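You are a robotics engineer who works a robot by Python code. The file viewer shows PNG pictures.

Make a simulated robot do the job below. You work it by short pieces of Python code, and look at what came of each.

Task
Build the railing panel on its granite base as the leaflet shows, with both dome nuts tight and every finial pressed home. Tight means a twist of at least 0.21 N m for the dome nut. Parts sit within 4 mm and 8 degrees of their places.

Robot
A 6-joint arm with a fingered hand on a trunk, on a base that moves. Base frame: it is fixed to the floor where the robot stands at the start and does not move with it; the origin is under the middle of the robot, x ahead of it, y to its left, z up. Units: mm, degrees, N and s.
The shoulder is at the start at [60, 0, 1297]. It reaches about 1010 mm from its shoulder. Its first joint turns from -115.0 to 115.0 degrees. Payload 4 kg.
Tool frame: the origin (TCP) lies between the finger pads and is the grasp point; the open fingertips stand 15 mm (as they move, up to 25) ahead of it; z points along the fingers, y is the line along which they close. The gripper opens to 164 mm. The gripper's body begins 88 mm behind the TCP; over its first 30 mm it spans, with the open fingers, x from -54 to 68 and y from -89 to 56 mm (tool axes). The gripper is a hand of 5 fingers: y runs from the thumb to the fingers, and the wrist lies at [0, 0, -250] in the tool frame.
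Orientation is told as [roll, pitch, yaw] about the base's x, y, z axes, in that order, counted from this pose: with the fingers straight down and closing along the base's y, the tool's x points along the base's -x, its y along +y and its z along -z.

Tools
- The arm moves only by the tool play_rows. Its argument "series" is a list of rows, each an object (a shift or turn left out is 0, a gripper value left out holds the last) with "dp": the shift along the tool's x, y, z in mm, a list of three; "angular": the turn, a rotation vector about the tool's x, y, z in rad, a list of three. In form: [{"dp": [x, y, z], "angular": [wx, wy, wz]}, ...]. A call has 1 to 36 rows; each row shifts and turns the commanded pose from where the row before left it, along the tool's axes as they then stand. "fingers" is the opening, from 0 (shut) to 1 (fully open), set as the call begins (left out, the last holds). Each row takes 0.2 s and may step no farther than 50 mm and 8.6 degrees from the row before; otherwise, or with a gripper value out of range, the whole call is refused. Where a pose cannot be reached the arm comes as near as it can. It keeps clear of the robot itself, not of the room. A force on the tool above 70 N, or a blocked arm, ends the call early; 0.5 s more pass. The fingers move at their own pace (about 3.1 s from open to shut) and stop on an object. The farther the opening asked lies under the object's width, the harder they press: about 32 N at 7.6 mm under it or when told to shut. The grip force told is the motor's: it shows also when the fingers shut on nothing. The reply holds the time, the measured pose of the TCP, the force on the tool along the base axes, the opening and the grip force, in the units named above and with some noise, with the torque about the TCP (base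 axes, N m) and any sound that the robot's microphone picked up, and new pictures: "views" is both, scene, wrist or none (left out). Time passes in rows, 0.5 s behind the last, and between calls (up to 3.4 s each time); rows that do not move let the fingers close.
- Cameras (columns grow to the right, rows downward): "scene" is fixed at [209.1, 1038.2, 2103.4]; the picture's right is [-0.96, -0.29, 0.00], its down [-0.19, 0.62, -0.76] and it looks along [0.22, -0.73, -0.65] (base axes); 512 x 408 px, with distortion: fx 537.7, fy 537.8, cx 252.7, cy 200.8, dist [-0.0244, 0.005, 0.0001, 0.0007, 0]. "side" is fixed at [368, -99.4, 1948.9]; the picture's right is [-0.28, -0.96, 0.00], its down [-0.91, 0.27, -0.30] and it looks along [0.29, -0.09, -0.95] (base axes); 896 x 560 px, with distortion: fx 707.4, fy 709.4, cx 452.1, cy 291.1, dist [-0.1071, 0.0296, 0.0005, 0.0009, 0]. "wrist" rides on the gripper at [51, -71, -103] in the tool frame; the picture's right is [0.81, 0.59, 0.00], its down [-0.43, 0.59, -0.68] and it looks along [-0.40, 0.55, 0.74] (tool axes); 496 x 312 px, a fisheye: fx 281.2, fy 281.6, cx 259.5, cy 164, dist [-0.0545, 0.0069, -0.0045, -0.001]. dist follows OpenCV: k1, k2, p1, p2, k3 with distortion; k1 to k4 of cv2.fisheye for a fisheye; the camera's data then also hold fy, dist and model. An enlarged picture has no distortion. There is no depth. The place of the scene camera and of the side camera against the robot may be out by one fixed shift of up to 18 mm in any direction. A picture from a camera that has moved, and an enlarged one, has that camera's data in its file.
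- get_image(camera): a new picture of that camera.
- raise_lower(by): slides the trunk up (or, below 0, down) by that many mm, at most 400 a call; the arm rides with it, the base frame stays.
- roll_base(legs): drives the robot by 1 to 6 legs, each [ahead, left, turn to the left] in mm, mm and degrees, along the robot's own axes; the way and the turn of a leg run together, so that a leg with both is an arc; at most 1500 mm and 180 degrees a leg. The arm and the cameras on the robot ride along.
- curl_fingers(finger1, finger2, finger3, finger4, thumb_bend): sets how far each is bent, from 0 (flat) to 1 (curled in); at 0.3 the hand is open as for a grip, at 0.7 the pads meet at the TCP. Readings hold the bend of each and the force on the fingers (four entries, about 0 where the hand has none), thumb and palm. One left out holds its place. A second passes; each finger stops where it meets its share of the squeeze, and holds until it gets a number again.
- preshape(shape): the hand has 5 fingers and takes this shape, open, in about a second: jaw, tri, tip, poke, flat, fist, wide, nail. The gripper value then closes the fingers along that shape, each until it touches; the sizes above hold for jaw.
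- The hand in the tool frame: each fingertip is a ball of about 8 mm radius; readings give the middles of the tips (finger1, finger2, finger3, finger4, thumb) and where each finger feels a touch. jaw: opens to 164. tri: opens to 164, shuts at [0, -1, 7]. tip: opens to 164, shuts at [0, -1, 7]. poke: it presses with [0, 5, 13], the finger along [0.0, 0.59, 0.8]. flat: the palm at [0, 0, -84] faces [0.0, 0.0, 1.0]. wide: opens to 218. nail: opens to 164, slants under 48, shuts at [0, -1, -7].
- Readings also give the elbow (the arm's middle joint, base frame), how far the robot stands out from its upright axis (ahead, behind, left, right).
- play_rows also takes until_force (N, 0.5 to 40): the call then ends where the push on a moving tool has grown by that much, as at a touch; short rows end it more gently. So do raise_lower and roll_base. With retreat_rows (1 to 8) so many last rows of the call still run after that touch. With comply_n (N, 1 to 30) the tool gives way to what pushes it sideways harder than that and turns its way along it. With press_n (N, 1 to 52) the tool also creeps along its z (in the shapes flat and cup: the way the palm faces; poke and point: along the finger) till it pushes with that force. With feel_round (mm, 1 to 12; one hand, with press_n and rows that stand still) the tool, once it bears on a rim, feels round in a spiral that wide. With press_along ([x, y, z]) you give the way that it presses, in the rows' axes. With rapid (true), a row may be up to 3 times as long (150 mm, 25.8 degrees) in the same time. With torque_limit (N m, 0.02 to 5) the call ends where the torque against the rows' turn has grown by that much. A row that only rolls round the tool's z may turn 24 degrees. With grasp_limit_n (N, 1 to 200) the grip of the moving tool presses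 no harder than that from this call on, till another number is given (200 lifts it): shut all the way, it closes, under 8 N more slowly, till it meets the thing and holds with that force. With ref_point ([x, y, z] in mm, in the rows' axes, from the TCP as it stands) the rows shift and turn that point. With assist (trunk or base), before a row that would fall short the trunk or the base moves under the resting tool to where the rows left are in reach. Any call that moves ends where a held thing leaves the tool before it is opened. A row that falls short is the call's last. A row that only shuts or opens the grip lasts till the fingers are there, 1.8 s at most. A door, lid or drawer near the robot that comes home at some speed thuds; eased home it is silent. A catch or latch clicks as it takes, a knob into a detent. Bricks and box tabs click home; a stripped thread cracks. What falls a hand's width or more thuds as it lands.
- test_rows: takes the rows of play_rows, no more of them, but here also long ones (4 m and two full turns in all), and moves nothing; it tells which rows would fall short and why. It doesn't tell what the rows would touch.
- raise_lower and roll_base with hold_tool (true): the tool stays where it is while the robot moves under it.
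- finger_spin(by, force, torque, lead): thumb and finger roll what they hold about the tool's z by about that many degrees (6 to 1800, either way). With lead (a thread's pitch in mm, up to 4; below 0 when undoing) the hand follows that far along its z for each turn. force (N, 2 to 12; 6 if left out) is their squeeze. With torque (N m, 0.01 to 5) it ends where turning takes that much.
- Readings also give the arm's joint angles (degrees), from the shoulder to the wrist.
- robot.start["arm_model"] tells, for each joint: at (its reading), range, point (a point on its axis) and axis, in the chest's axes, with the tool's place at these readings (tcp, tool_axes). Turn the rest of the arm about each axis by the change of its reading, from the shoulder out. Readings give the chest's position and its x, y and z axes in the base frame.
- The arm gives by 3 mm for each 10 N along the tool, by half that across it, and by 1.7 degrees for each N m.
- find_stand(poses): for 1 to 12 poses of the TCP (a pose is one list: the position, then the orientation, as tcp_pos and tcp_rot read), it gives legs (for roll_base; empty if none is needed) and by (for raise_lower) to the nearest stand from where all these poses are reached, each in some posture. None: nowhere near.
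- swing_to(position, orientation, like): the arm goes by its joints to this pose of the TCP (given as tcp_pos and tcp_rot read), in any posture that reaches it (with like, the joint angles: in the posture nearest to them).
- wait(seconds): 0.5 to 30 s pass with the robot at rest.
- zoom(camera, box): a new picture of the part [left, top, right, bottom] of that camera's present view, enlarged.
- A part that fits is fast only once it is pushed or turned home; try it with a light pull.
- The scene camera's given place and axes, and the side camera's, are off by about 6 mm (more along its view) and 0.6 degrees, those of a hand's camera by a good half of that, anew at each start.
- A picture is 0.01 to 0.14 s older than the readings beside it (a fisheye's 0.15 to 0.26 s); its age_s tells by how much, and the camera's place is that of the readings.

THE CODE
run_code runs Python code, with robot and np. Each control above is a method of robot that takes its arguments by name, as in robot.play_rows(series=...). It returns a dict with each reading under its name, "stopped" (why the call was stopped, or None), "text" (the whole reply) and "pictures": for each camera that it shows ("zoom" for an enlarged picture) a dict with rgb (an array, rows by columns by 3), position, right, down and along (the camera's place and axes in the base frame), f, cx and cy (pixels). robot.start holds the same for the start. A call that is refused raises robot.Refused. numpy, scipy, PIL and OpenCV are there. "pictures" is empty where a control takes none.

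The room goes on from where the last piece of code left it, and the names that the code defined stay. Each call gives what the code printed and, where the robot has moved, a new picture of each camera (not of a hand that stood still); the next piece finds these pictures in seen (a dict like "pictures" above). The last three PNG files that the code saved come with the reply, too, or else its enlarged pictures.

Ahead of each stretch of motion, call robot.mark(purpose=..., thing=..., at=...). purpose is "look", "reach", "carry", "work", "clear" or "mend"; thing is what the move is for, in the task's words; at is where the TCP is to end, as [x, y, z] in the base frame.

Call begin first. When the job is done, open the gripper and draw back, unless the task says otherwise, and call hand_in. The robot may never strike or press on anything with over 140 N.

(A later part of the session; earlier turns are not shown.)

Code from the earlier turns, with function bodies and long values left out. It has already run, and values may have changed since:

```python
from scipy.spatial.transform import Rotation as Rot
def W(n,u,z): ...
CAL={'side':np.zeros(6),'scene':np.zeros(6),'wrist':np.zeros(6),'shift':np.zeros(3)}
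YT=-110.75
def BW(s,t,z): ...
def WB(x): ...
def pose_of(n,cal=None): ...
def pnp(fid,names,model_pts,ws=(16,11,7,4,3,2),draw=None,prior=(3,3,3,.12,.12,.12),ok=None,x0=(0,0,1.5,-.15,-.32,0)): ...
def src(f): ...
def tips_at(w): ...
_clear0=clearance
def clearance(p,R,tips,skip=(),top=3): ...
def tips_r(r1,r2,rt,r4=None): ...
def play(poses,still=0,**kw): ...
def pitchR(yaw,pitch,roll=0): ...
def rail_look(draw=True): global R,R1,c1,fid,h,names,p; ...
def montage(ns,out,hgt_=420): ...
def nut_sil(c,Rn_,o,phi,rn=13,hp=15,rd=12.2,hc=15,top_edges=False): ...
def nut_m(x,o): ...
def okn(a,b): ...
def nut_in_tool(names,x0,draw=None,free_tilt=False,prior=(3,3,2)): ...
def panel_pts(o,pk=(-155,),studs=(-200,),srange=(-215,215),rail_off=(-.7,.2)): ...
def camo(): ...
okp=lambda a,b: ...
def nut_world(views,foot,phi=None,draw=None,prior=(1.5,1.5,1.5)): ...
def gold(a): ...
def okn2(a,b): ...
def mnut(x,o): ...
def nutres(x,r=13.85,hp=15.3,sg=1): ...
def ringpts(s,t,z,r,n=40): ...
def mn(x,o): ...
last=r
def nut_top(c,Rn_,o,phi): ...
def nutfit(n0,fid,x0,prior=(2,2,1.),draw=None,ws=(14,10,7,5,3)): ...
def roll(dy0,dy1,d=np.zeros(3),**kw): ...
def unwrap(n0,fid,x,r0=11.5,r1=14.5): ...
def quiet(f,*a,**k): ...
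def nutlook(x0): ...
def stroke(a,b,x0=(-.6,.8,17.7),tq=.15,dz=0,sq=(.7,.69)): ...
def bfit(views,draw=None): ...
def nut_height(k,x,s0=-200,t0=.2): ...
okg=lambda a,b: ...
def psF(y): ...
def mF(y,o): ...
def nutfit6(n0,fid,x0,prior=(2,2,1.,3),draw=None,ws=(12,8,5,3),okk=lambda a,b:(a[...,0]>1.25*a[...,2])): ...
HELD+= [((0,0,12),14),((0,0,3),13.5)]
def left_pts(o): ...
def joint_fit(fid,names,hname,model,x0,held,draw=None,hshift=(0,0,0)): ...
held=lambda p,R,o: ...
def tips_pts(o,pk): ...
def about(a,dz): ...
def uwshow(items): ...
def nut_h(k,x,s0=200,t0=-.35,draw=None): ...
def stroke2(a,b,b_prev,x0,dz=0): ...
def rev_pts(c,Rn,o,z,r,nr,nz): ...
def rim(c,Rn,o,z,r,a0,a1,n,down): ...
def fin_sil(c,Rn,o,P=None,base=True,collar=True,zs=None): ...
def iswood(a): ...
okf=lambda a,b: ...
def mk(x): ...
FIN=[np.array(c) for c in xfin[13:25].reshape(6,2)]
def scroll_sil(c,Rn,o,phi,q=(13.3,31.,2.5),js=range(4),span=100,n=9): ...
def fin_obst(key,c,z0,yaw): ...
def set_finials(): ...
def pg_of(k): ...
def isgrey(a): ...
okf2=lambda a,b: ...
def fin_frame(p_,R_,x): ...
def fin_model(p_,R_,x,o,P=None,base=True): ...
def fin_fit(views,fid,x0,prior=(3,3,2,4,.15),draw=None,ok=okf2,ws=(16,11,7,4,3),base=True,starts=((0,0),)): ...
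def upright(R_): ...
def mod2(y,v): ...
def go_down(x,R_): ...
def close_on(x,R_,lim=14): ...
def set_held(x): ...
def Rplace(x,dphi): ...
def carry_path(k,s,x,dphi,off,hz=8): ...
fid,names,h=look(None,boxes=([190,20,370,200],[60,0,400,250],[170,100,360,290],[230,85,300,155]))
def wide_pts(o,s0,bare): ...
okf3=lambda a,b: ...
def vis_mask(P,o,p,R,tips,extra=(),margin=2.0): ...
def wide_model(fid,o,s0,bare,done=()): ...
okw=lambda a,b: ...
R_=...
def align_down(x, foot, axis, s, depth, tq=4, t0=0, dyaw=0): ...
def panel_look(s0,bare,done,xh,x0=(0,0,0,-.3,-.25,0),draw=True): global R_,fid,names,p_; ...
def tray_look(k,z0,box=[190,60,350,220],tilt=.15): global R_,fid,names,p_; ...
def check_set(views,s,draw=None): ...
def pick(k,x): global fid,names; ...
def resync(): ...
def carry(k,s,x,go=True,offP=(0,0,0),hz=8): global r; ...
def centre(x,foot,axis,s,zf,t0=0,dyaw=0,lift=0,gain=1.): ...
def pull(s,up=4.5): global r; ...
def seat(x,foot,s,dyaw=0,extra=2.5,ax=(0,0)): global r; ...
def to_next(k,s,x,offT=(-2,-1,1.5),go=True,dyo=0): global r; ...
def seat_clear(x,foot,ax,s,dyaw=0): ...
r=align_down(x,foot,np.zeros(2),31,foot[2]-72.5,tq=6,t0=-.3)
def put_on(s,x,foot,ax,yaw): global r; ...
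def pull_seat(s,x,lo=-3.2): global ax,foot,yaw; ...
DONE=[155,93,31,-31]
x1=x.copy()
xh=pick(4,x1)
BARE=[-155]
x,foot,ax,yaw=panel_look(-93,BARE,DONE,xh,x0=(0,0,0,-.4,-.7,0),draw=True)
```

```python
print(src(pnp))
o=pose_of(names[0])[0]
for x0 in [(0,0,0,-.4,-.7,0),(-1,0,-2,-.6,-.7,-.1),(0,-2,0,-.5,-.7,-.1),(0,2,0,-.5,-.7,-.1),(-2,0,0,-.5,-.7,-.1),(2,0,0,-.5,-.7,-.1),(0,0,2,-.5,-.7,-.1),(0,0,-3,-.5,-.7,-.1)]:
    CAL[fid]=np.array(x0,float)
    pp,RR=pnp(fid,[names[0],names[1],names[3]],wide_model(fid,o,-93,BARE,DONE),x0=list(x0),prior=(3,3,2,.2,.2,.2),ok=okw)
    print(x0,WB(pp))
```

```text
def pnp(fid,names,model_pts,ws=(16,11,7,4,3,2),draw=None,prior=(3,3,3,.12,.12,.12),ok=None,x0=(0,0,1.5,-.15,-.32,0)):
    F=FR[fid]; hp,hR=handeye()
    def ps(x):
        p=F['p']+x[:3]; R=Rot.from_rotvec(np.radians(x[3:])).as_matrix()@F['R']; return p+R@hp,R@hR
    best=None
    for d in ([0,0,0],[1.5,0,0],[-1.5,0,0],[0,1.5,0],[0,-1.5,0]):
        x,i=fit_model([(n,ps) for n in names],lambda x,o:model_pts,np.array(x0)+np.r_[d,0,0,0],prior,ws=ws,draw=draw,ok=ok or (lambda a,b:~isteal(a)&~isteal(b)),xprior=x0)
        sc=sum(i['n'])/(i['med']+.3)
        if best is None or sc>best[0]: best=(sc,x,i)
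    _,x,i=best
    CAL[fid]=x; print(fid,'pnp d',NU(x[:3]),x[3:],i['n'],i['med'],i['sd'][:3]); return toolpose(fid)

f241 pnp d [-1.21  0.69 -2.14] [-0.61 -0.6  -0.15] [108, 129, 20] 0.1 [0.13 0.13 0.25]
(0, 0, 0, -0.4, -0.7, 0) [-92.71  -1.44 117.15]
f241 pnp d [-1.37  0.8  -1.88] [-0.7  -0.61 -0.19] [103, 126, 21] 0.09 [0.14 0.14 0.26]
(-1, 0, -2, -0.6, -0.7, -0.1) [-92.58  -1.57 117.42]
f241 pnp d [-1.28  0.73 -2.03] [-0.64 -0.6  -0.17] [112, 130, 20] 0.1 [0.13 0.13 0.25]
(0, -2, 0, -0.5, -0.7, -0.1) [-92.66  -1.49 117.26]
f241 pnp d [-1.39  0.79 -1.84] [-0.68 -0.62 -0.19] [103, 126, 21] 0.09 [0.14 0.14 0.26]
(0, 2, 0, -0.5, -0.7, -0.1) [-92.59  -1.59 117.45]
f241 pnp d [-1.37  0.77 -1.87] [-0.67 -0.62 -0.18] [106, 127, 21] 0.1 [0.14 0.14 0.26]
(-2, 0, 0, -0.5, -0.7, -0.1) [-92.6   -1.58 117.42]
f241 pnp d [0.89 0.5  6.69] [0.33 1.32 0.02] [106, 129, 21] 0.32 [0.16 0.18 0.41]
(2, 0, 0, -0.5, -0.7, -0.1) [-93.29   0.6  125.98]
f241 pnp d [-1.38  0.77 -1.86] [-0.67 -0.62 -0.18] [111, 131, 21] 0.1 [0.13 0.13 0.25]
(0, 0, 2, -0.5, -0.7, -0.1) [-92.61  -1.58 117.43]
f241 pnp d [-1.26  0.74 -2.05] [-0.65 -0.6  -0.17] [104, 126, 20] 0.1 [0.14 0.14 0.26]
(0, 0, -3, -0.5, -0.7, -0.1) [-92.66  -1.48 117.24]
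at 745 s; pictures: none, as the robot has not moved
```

```python
for dyw in (-4,-3,-2,-1,0,2,4):
    R1=Rot.from_rotvec([0,0,np.radians(dyw)]).as_matrix()@R_; p1=BW(-93,0,77)-R1@x[:3]
    print(dyw,[clearance(p1,R1,t,skip=('set-93',),top=2) for t in (np.array(last['fingertips']),tips_r(104,16,16),tips_r(110,22,22),tips_at(44))])
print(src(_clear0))
```

```text
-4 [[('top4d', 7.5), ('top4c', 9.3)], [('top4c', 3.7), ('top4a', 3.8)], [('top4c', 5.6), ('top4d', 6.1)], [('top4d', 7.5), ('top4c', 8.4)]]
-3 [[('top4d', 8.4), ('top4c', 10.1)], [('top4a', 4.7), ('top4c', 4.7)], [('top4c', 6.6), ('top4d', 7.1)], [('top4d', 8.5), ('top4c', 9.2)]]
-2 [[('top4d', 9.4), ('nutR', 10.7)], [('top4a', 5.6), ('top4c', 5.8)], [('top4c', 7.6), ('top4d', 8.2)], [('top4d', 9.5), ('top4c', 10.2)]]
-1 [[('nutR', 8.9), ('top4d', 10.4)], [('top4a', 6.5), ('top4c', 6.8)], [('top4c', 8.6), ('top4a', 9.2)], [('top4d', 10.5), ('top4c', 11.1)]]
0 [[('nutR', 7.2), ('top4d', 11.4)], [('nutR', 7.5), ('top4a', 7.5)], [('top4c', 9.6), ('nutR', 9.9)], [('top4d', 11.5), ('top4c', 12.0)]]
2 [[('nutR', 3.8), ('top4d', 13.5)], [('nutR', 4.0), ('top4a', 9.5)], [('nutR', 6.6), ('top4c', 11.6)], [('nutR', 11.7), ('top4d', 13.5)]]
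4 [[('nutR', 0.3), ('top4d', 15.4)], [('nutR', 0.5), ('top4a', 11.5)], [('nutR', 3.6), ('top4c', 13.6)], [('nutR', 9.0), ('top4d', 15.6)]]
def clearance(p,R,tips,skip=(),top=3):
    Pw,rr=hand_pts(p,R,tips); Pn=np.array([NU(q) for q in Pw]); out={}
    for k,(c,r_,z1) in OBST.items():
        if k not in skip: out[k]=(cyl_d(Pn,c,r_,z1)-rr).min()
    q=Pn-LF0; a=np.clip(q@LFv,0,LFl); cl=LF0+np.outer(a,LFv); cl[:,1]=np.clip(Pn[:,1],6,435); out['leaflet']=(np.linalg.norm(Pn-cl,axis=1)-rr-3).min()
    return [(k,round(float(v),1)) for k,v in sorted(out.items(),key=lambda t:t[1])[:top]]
at 745 s; pictures: none, as the robot has not moved
```

```python
x,foot,ax,yaw=put_on(-93,x,foot,ax,1.0)
print(x,foot,ax,yaw)
```

```text
t 746.2 stop None | nuz [ 686.78  218.08 1025.8 ] rot [-1.3, 2.7, -98.3] F [ 0.21 -0.56 -1.  ] M [-0.03, 0.02, 0.01] w 12.3 grip 11.2 [0.0, 8.8, 4.4, 0.0, 12.1, 0.0]
    ['touch: [-, [7.6, 6.2, 7.3], [-5.6, 6.0, 6.3], -, [1.6, -9.0, 6.7]]', "joints allow a turn about the tool's z of: [150.0, -190.0]"]
    cmd [ 687.57  218.94 1024.29] meas-cmd [-0.79 -0.85  1.51]
f242 pnp d [0.5  0.71 0.28] [-0.64 -0.59 -0.1 ] [98, 115, 18] 0.09 [0.14 0.13 0.29]
finial in tool [ 1.15  0.27 15.94 -2.23 -0.71 -2.34] {'n': [69], 'med': 0.21, 'sd': array([0.1 , 0.17, 0.24, 0.44, 0.32, 0.17])}
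tool [-96.05   0.42 109.21] reading [-97.26   0.16 108.79] cmd [-96.56   1.09 107.28] | foot [-94.3    0.45  93.33] axis [ 0.21 -0.01] turn -0.7
t 748.8 stop stopped in row 10: the force on the tool changed by as much as was asked; the commanded pose now lies on the row's line, as far along as the tool got | nuz [ 687.24  221.14 1008.7 ] rot [-1.2, 2.7, -98.3] F [ 0.75  0.28 -0.3 ] M [-0.02, 0.0, 0.02] w 12.7 grip 16.3 [0.0, 11.1, 6.7, 0.0, 15.7, 0.1]
    ['touch: [-, [7.3, 6.8, 6.4], [-5.3, 6.1, 5.9], -, [2.1, -9.4, 6.0]]', "joints allow a turn about the tool's z of: [150.0, -190.0]", 'heard: snap', "stopped in row 10: the force on the tool changed by as much as was asked; the commanded pose now lies on the row's line, as far along as the tool got"]
    cmd [ 687.24  221.14 1008.7 ] meas-cmd [0. 0. 0.]
['heard: snap']
f243 pnp d [-1.09 -1.52  1.61] [-0.18 -0.86  0.02] [93, 108, 18] 0.14 [0.11 0.09 0.2 ]
finial in tool [ 0.92  0.89 15.28 -3.48 -1.23 -3.65] {'n': [64], 'med': 0.27, 'sd': array([0.14, 0.24, 0.26, 0.5 , 0.42, 0.24])}
tool [-94.83  -0.41  94.7 ] reading [-94.34   1.17  91.69] cmd [-93.65   2.11  90.18] | foot [-93.19   0.32  79.48] axis [ 0.97 -0.83] turn -1.8
[ 0.92  0.89 15.28 -3.48 -1.23 -3.65] [-93.19   0.32  79.48] [ 0.97 -0.83] -1.8171857560624256
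at 749 s; pictures: scene, wrist, side, w243_1.png, w243_2.png, w243_3.png
```

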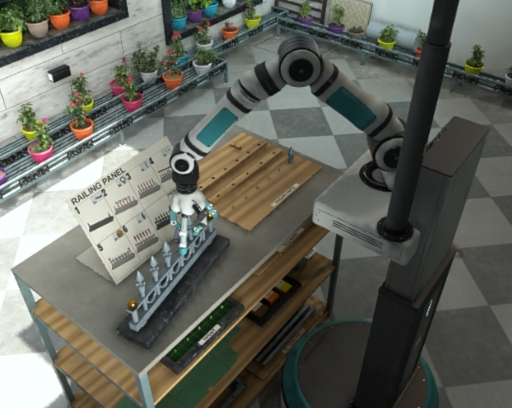

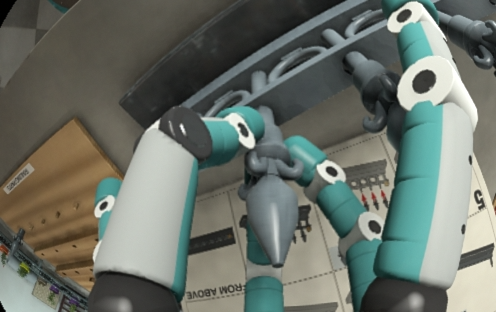

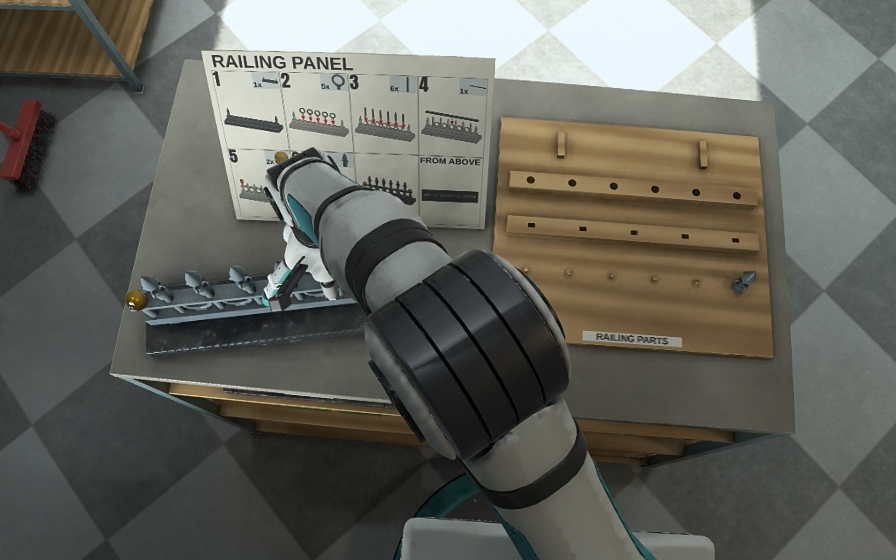

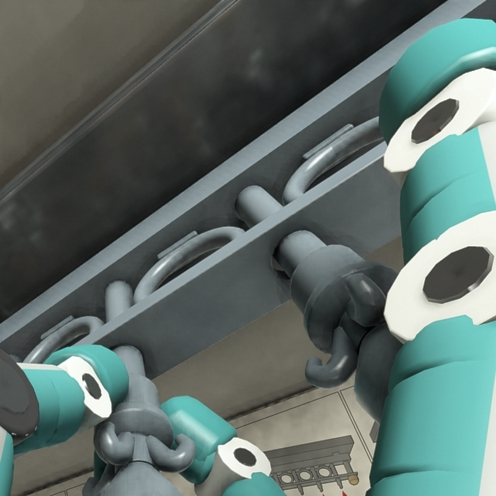

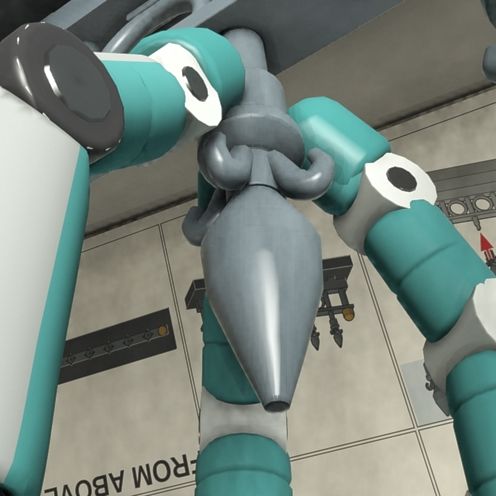

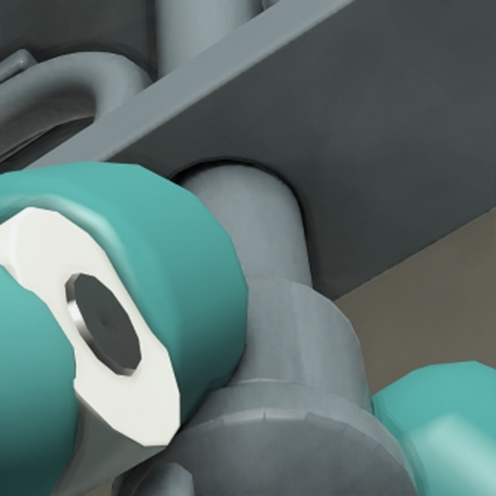

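```python
def pull_seat(s,x,lo=-3.2,hi=6):
    global foot,ax,yaw
    pull(s); fz=float([l for l in r['text'].split('\n') if l.startswith('mean force')][0].split(',')[-1].strip(' ]'))
    x,foot,ax,yaw=panel_look(s,BARE,DONE,x,x0=(0,0,0,-.5,-.7,0),draw=False)
    print('pull Fz',fz)
    if not (fz<-1.0 and foot[2]>80): print('CHECK: not sure it holds'); return x
    seat(x,foot,s,dyaw=float(np.clip(-yaw,lo,hi)) if abs(yaw)>1.5 else 0,extra=2.0)
    x,foot,ax,yaw=panel_look(s,BARE,DONE,x,x0=(0,0,0,-.5,-.7,0),draw=False)
    return x
x=pull_seat(-93,x,hi=1.2)
print(x,foot,ax,yaw)
resync(); to_next(5,-93,x,offT=(-1.5,-1,0),go=False,dyo=0)
```

```text
t 750.3 stop None | nuz [ 687.2   220.38 1012.4 ] rot [-1.3, 2.6, -98.3] F [-0.4   0.49 -1.3 ] M [-0.01, 0.01, 0.05] w 12.4 grip 11.6 [0.0, 8.9, 3.3, 0.1, 11.5, 0.0]
    ['mean force: [0.0, 0.03, -1.51]', 'touch: [-, [7.0, 6.8, 7.2], [-5.2, 5.7, 6.3], -, [1.9, -9.0, 5.5]]', "joints allow a turn about the tool's z of: [150.0, -190.0]"]
    cmd [ 688.03  221.99 1011.69] meas-cmd [-0.82 -1.62  0.71]
['wrist_force: [-0.2, 0.6, -1.3]', 'mean force: [0.0, 0.03, -1.51]', 'finger_force: 11.6', 'finger forces: [0.0, 8.9, 3.3, 0.1, 11.5, 0.0]']
f244 pnp d [0.06 0.11 0.3 ] [-0.24 -0.62 -0.01] [92, 108, 15] 0.1 [0.1  0.09 0.22]
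finial in tool [ 0.95  0.39 15.88 -2.84 -1.07 -3.07] {'n': [67], 'med': 0.26, 'sd': array([0.12, 0.21, 0.25, 0.48, 0.38, 0.2 ])}
tool [-94.85   0.01  96.73] reading [-95.08   1.    95.39] cmd [-93.65   2.11  94.68] | foot [-93.22   0.17  80.9 ] axis [ 0.6  -0.42] turn -1.2
pull Fz -1.51
t 751.8 stop None | nuz [ 686.87  220.68 1009.7 ] rot [-1.2, 2.8, -98.3] F [ 0.69 -0.7   3.2 ] M [0.02, 0.02, 0.0] w 12.1 grip 15.8 [0.0, 11.9, 6.4, 0.0, 16.4, 0.0]
    ['mean force: [-0.64, -0.61, 2.69]', 'touch: [-, [7.3, 6.9, 5.9], [-5.3, 6.3, 6.9], -, [0.9, -8.7, 7.3]]', "joints allow a turn about the tool's z of: [150.0, -190.0]"]
    cmd [ 687.88  222.12 1006.49] meas-cmd [-1.01 -1.44  3.21]
['mean force: [-0.64, -0.61, 2.69]']
f245 pnp d [-1.02 -0.22  0.49] [-0.2  -0.71 -0.01] [91, 104, 17] 0.15 [0.11 0.09 0.22]
finial in tool [ 0.9   0.2  15.06 -2.74 -1.15 -3.59] {'n': [68], 'med': 0.3, 'sd': array([0.13, 0.24, 0.25, 0.56, 0.4 , 0.22])}
tool [-94.43  -0.58  93.83] reading [-94.72   0.73  92.69] cmd [-93.5    1.99  89.48] | foot [-92.84  -0.56  78.82] axis [ 0.95 -0.67] turn -1.1
[ 0.9   0.2  15.06 -2.74 -1.15 -3.59] [-92.84  -0.56  78.82] [ 0.95 -0.67] -1.0807750909364395
[(2, 'top5a', 8.5), (3, 'top5a', 8.6), (4, 'top5a', 8.5), (5, 'top5s2', 7.2), (6, 'top5s2', 8.4), (7, 'top5c', 9.7), (8, 'top5a', 20.1), (9, 'top5d', 29.5), (10, 'top5a', 34.3), (11, 'nutR', 56.1), (12, 'nutR', 51.0), (13, 'nutR', 66.1), (14, 'nutR', 98.9), (15, 'nutR', 138.6), (16, 'fin6d', 137.9), (17, 'fin6d', 106.7), (18, 'fin6d', 87.5), (19, 'fin6d', 81.1), (20, 'fin6d', 56.4), (21, 'fin6d', 42.2), (22, 'fin6d', 22.0), (23, 'fin6c', 13.5), (24, 'fin6a', 9.4), (25, 'fin6a', 9.2)]
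at 752 s; pictures: scene, wrist, side, w245_1.png, w245_2.png, w245_3.png
```

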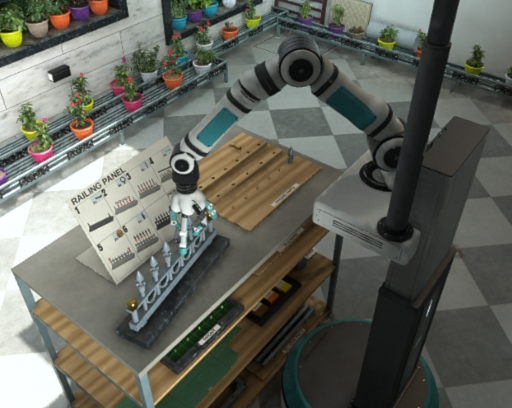

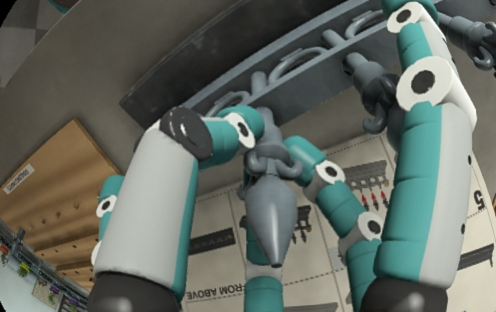

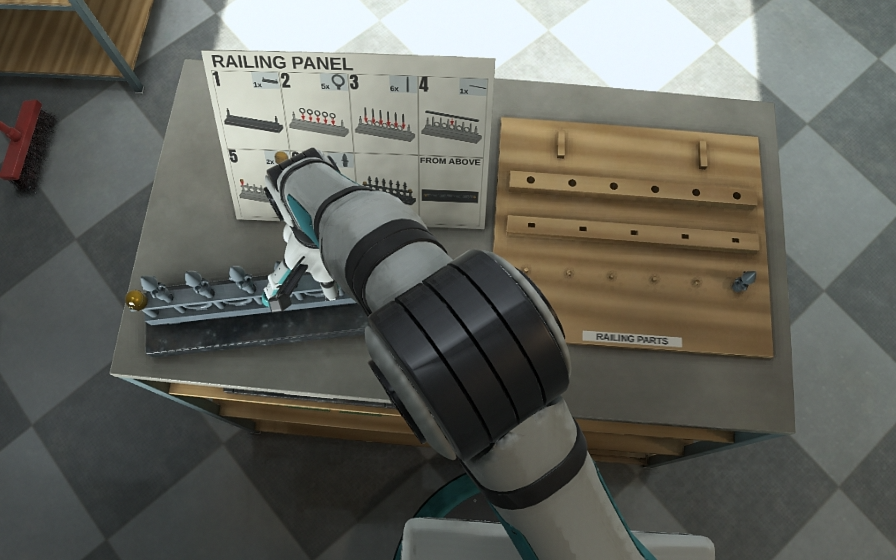

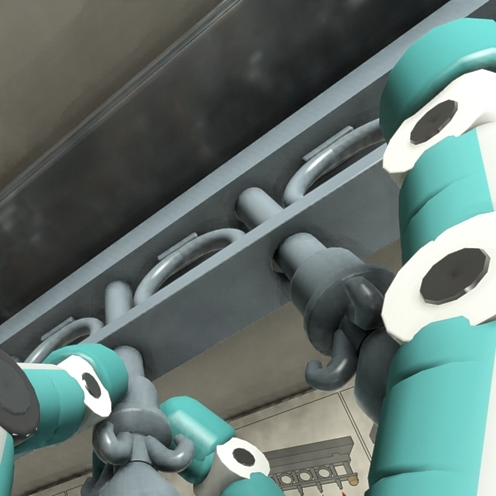

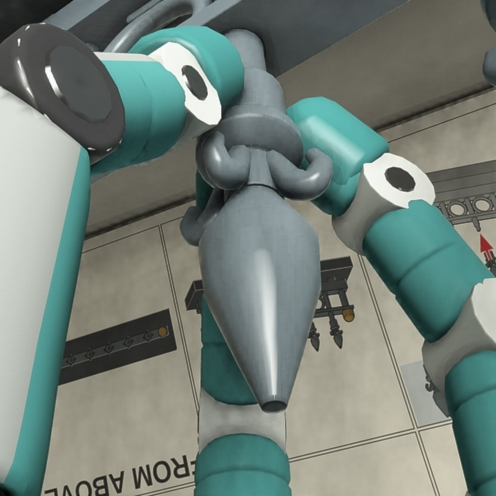

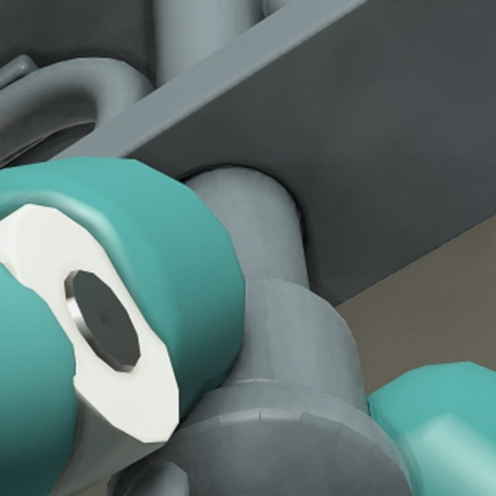

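```python
for dyw in (-3,0,3,8):
    R1=Rot.from_rotvec([0,0,np.radians(dyw)]).as_matrix()@R_; p1=BW(-155,0,77)-R1@x[:3]
    print(dyw,[clearance(p1,R1,t,skip=('set-155',),top=2) for t in (np.array(last['fingertips']),tips_r(104,16,16),tips_at(44))])
print(robot.find_stand(poses=[list(W(*FIN[5],876))+[0,0,YT+1.5],list(W(*FIN[5],1000))+[0,0,YT+1.5]])['text'])
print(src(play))
```

```text
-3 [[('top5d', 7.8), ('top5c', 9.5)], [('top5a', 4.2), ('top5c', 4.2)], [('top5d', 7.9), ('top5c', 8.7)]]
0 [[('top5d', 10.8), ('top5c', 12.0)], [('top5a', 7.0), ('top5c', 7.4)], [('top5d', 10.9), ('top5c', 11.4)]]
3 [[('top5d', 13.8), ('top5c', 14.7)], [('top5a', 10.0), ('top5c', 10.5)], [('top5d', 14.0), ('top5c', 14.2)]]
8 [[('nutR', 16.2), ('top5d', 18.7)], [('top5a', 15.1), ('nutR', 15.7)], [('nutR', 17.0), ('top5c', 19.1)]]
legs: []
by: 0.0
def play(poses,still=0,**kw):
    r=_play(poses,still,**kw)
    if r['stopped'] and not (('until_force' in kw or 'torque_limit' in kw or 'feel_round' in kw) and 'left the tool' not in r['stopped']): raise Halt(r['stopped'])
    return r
at 752 s; pictures: scene, wrist, side
```

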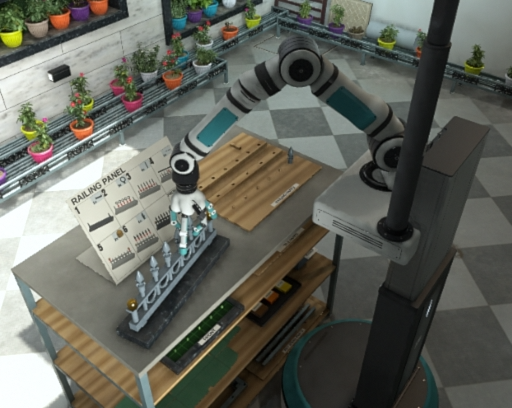

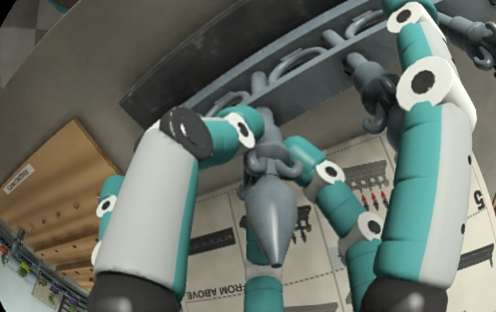

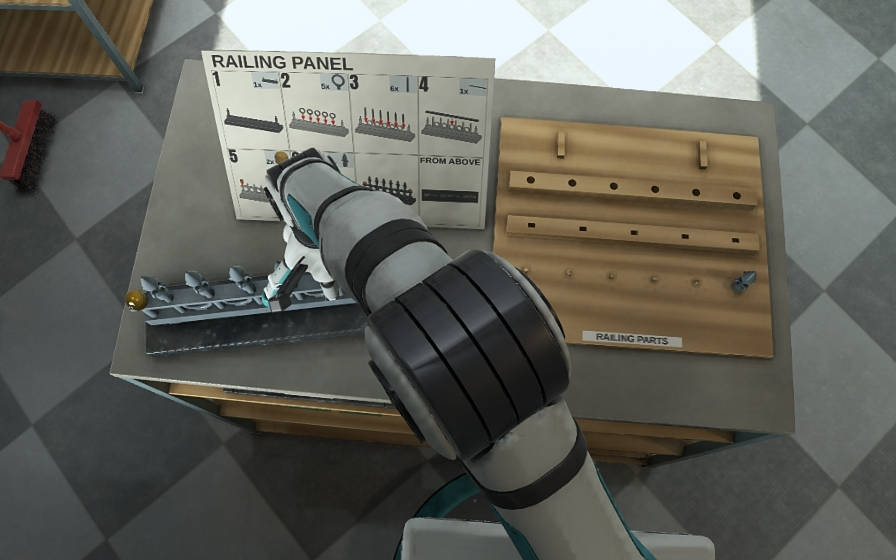

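```python
resync(); to_next(5,-93,x,offT=(-1.5,-1,0),go=True,dyo=0)
DONE=[155,93,31,-31,-93]
x=tray_look(5,60)
```

```text
[(2, 'top5a', 8.5), (3, 'top5a', 8.6), (4, 'top5a', 8.5), (5, 'top5s2', 7.2), (6, 'top5s2', 8.4), (7, 'top5c', 9.7), (8, 'top5a', 20.1), (9, 'top5d', 29.5), (10, 'top5a', 34.3), (11, 'nutR', 56.1), (12, 'nutR', 51.0), (13, 'nutR', 66.1), (14, 'nutR', 98.9), (15, 'nutR', 138.6), (16, 'fin6d', 137.9), (17, 'fin6d', 106.7), (18, 'fin6d', 87.5), (19, 'fin6d', 81.1), (20, 'fin6d', 56.4), (21, 'fin6d', 42.2), (22, 'fin6d', 22.0), (23, 'fin6c', 13.5), (24, 'fin6a', 9.4), (25, 'fin6a', 9.2)]
t 758.2 stop None | nuz [ 758.43 -412.21  919.2 ] rot [-0.2, 0.0, -109.3] F [ 0.63 -0.83 -0.3 ] M [0.01, 0.03, 0.03] w 44.9 grip 0.1 [0.1, 0.0, 0.0, 0.0, 0.0, 0.0]
    ["joints allow a turn about the tool's z of: [200.0, -140.0]"]
    cmd [ 758.3  -412.17  919.7 ] meas-cmd [ 0.12 -0.04 -0.5 ]
[[113.1, -36.6, -11.4], [17.8, 24.2, 5.9], [-16.7, 24.7, 6.3], [-113.1, -36.2, -10.9], [0.1, -30.4, 5.3]]
finial in tool [-2.42  1.12 61.12 -1.35  0.03  0.03] {'n': [98], 'med': 0.33, 'sd': array([0.1 , 0.12, 0.25, 0.57, 0.11, 0.09])}
at 758 s; pictures: scene, wrist, side, w246_0.png, o1.png
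```

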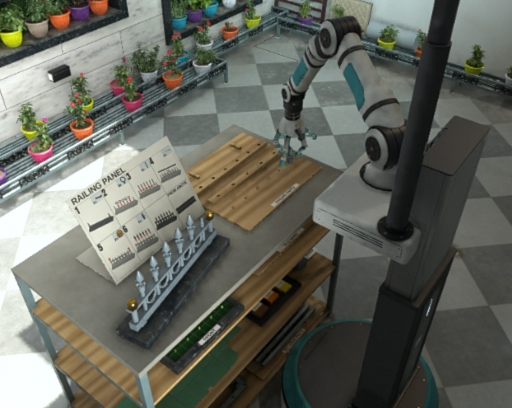

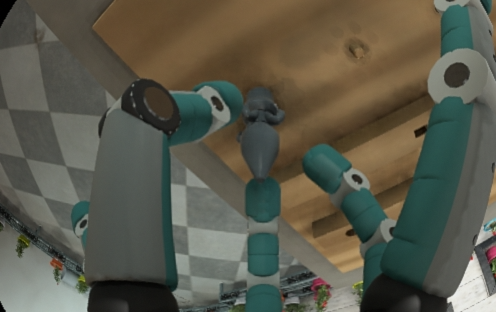

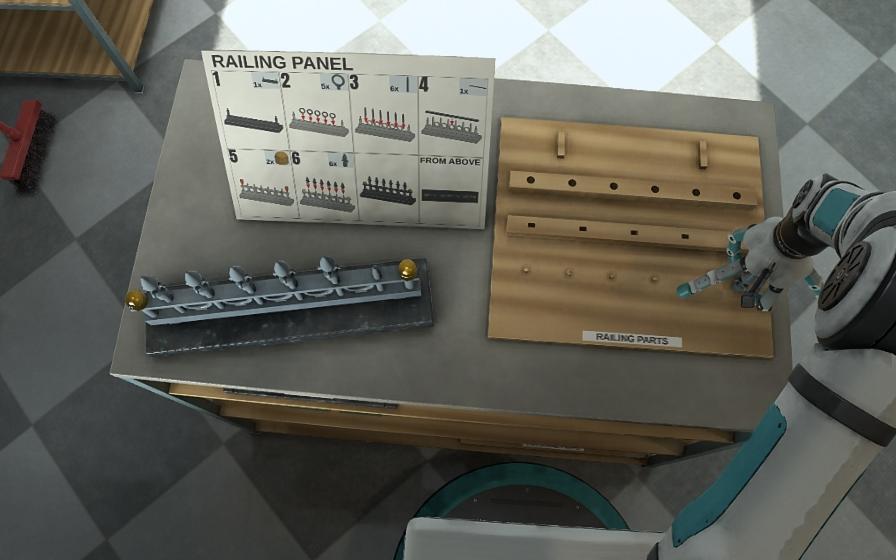

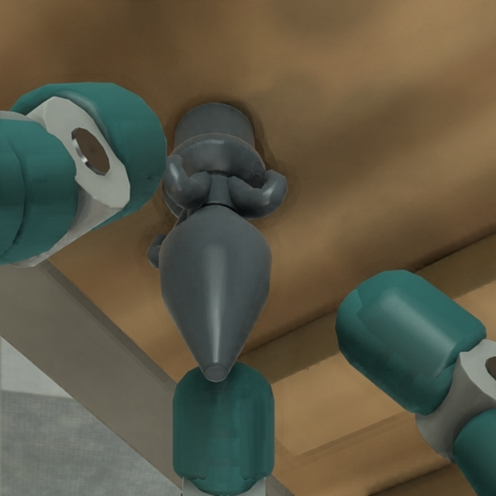

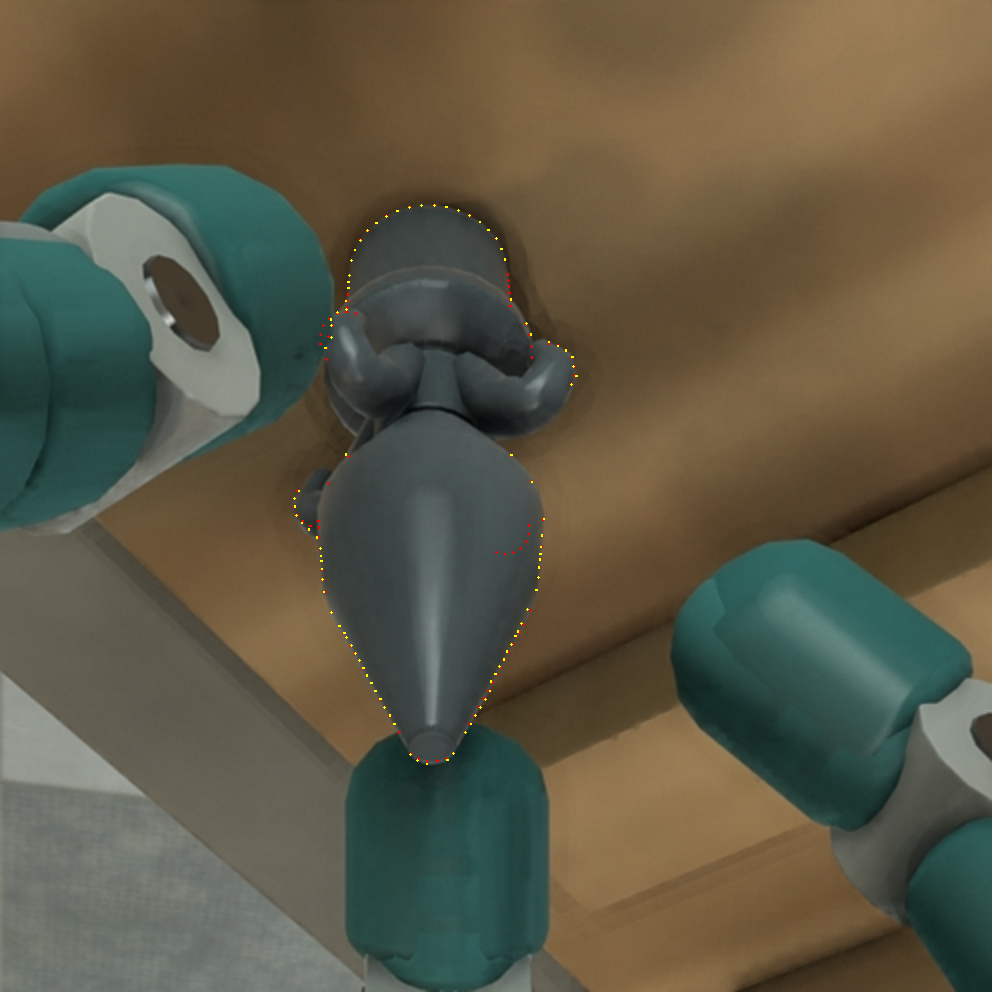

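```python
x1=x.copy(); x1[2]-=.8
xh=pick(5,x1)
print(xh)
carry(5,-155,xh,go=False,hz=10)
```

```text
t 760.4 stop None | nuz [ 758.07 -413.52  874.5 ] rot [-0.2, 0.0, -109.3] F [-0.47 -0.18  0.7 ] M [0.0, 0.0, 0.01] w 44.9 grip 0.0 [0.1, 0.0, 0.1, 0.1, 0.0, 0.0]
    ["joints allow a turn about the tool's z of: [200.0, -140.0]"]
    cmd [ 759.17 -414.04  876.38] meas-cmd [-1.1   0.52 -1.88]
finial in tool [-0.44  1.54 18.22 -0.7   0.    0.02] {'n': [98], 'med': 0.31, 'sd': array([0.08, 0.12, 0.13, 0.48, 0.12, 0.09])}
t 762.3 stop None | nuz [ 760.2  -413.79  874.6 ] rot [-0.2, 0.0, -109.3] F [-1.04  1.64  3.1 ] M [0.01, 0.04, 0.01] w 14.6 grip 13.5 [0.0, 5.1, 7.8, 0.0, 10.8, 0.0]
    ['mean force: [-0.17, -0.14, 2.8]', 'touch: [-, [5.4, 8.0, 6.7], [-7.4, 8.8, 8.1], -, [-1.3, -8.3, 7.6]]', "joints allow a turn about the tool's z of: [200.0, -140.0]"]
    cmd [ 760.41 -413.86  875.16] meas-cmd [-0.21  0.07 -0.56]
[[109.4, -34.4, -8.1], [7.8, 12.5, 6.0], [-9.8, 12.9, 5.9], [-110.8, -35.4, -8.8], [-0.1, -13.1, 5.7]] [None, [5.4, 8.0, 6.7], [-7.4, 8.8, 8.1], None, [-1.3, -8.3, 7.6]]
finial in tool [-1.8   1.   16.83 -1.7  -0.13 -0.18] {'n': [85], 'med': 0.26, 'sd': array([0.09, 0.15, 0.18, 0.56, 0.26, 0.18])}
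[-1.8   1.   16.83 -1.7  -0.13 -0.18]
[(0, 'leaflet', 325.3), (1, 'leaflet', 326.0), (2, 'leaflet', 328.3), (3, 'leaflet', 332.6), (4, 'leaflet', 323.1), (5, 'leaflet', 290.6), (6, 'leaflet', 260.8), (7, 'leaflet', 235.3), (8, 'leaflet', 215.7), (9, 'nutR', 176.9), (10, 'nutR', 136.0), (11, 'nutR', 97.8), (12, 'nutR', 65.8), (13, 'nutR', 46.9), (14, 'nutR', 49.1), (15, 'nutR', 31.3), (16, 'top5a', 23.8), (17, 'top5a', 19.1), (18, 'top5c', 19.4), (19, 'top5d', 17.5), (20, 'top5d', 16.6)]
21 [(17, 'top5s2', 15.6), (20, 'top5d', 16.6), (20, 'top4a', 19.8)] dy 0.7015142833823997
at 762 s; pictures: scene, wrist, side, w247_0.png, w248_0.png, o1.png
```

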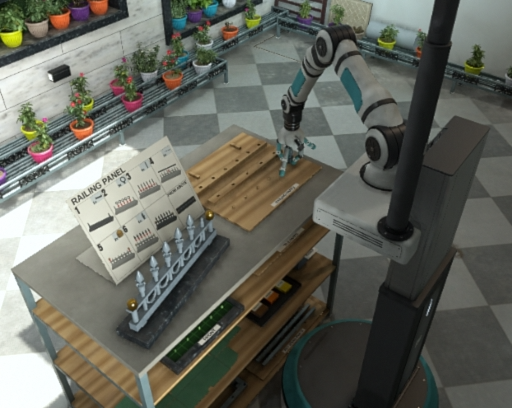

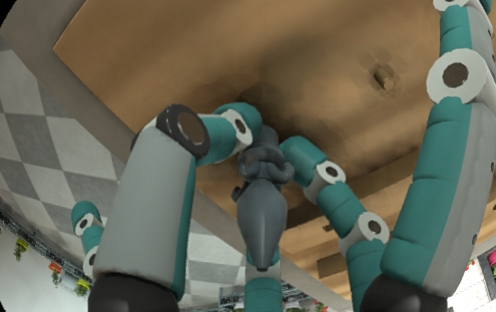

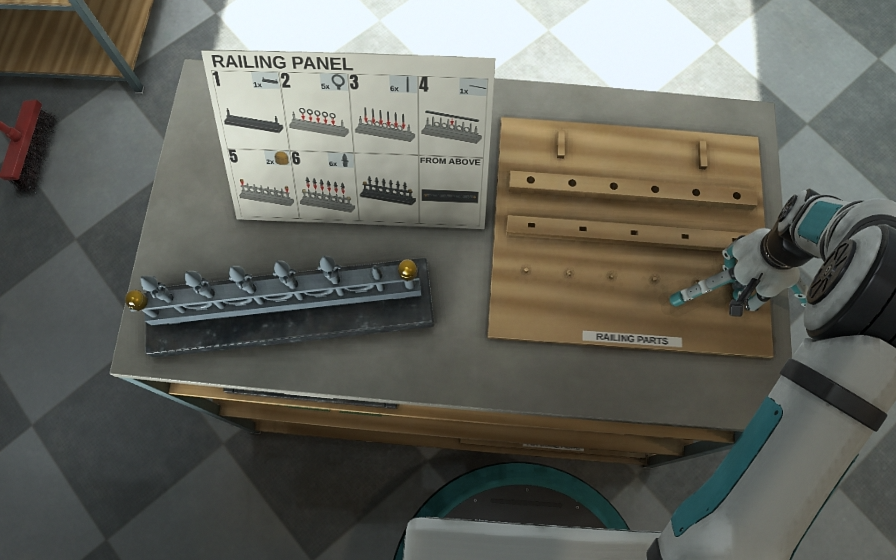

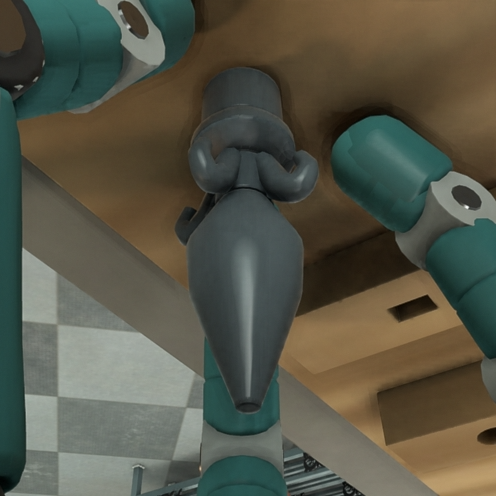

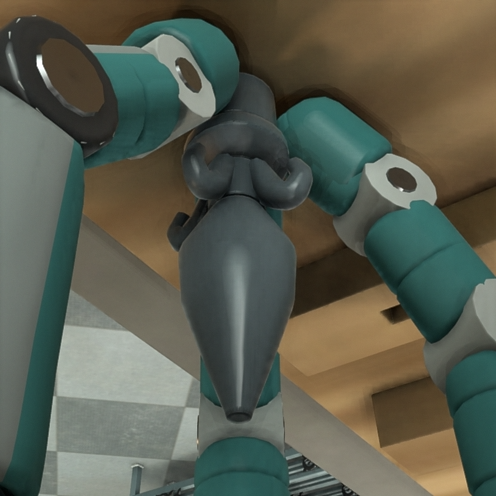

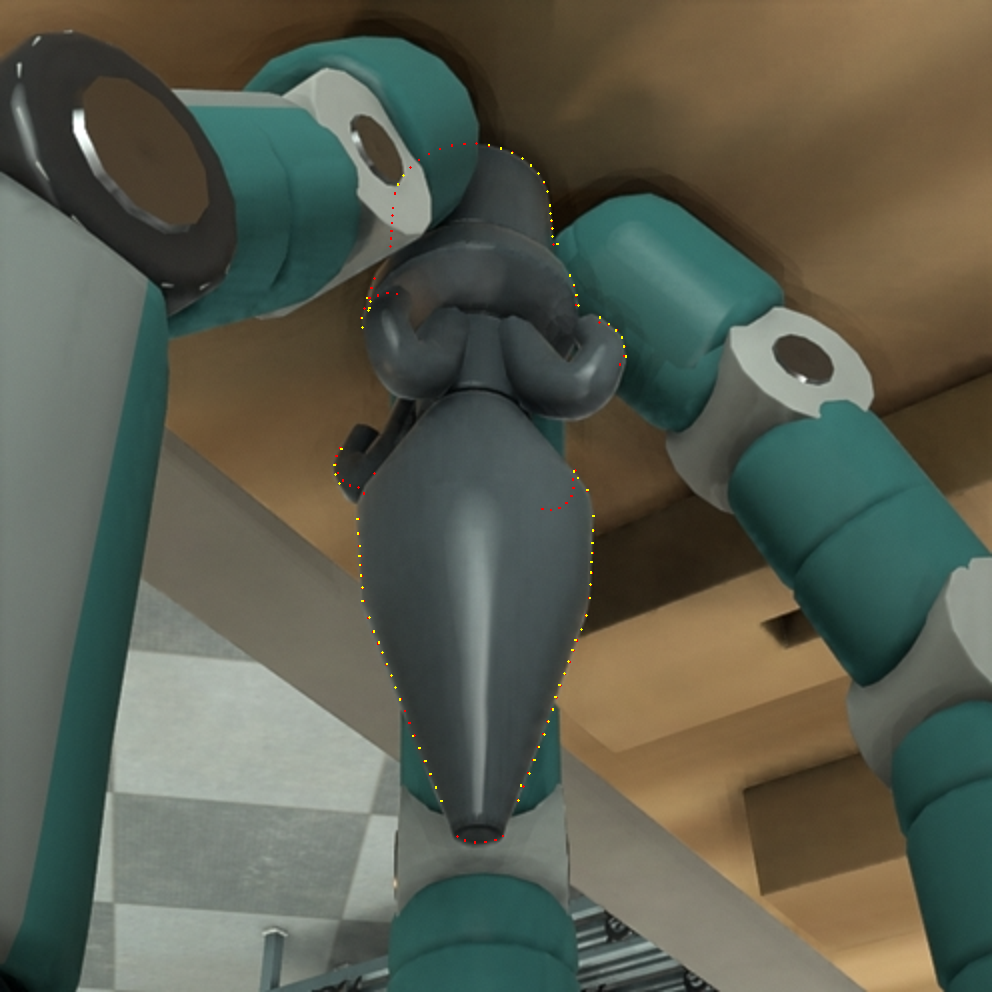

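```python
carry(5,-155,xh,go=True,hz=10)
HELD.clear(); BARE=[]
x,foot,ax,yaw=panel_look(-155,BARE,DONE,xh,x0=(0,0,0,-.4,-.7,0),draw=True)
print(x,foot,ax,yaw); seat_clear(x,foot,ax,-155,-yaw)
```

```text
[(0, 'leaflet', 325.3), (1, 'leaflet', 326.0), (2, 'leaflet', 328.3), (3, 'leaflet', 332.6), (4, 'leaflet', 323.1), (5, 'leaflet', 290.6), (6, 'leaflet', 260.8), (7, 'leaflet', 235.3), (8, 'leaflet', 215.7), (9, 'nutR', 176.9), (10, 'nutR', 136.0), (11, 'nutR', 97.8), (12, 'nutR', 65.8), (13, 'nutR', 46.9), (14, 'nutR', 49.1), (15, 'nutR', 31.3), (16, 'top5a', 23.8), (17, 'top5a', 19.1), (18, 'top5c', 19.4), (19, 'top5d', 17.5), (20, 'top5d', 16.6)]
21 [(17, 'top5s2', 15.6), (20, 'top5d', 16.6), (20, 'top4a', 19.8)] dy 0.7015142833823997
t 767.7 stop None | nuz [ 695.49  163.67 1030.9 ] rot [-0.5, 0.3, -99.3] F [-0.61 -0.66 -1.1 ] M [-0.01, 0.01, -0.01] w 12.9 grip 11.3 [0.1, 4.1, 8.0, 0.0, 9.7, 0.0]
    ['touch: [-, [3.7, 7.3, 6.0], [-8.4, 8.6, 5.7], -, [-1.6, -7.4, 5.9]]', "joints allow a turn about the tool's z of: [150.0, -190.0]"]
    cmd [ 696.06  162.84 1033.35] meas-cmd [-0.57  0.83 -2.45]
[[88.9, -28.7, 5.3], [8.4, 11.4, 6.0], [-10.1, 11.8, 6.2], [-95.6, -31.0, 2.1], [0.5, -13.4, 7.5]]
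f249 pnp d [-1.75  0.51  1.5 ] [-0.59 -0.84 -0.11] [97, 117, 18] 0.1 [0.13 0.14 0.24]
finial in tool [-2.8   1.75 16.22 -0.55 -0.11  1.28] {'n': [80], 'med': 0.38, 'sd': array([0.1 , 0.17, 0.2 , 0.45, 0.29, 0.2 ])}
tool [-151.18   -3.7   116.4 ] reading [-152.34   -1.39  113.89] cmd [-153.26   -0.98  116.34] | foot [-154.01   -1.8   100.2 ] axis [-1.15 -0.57] turn -0.1
[-2.8   1.75 16.22 -0.55 -0.11  1.28] [-154.01   -1.8   100.2 ] [-1.15 -0.57] -0.09553584670071119
clear at seat [('top5d', 11.4), ('top5c', 13.2), ('nutR', 15.3)]
at 768 s; pictures: scene, wrist, side, p1.png, p2.png, o1.png
```

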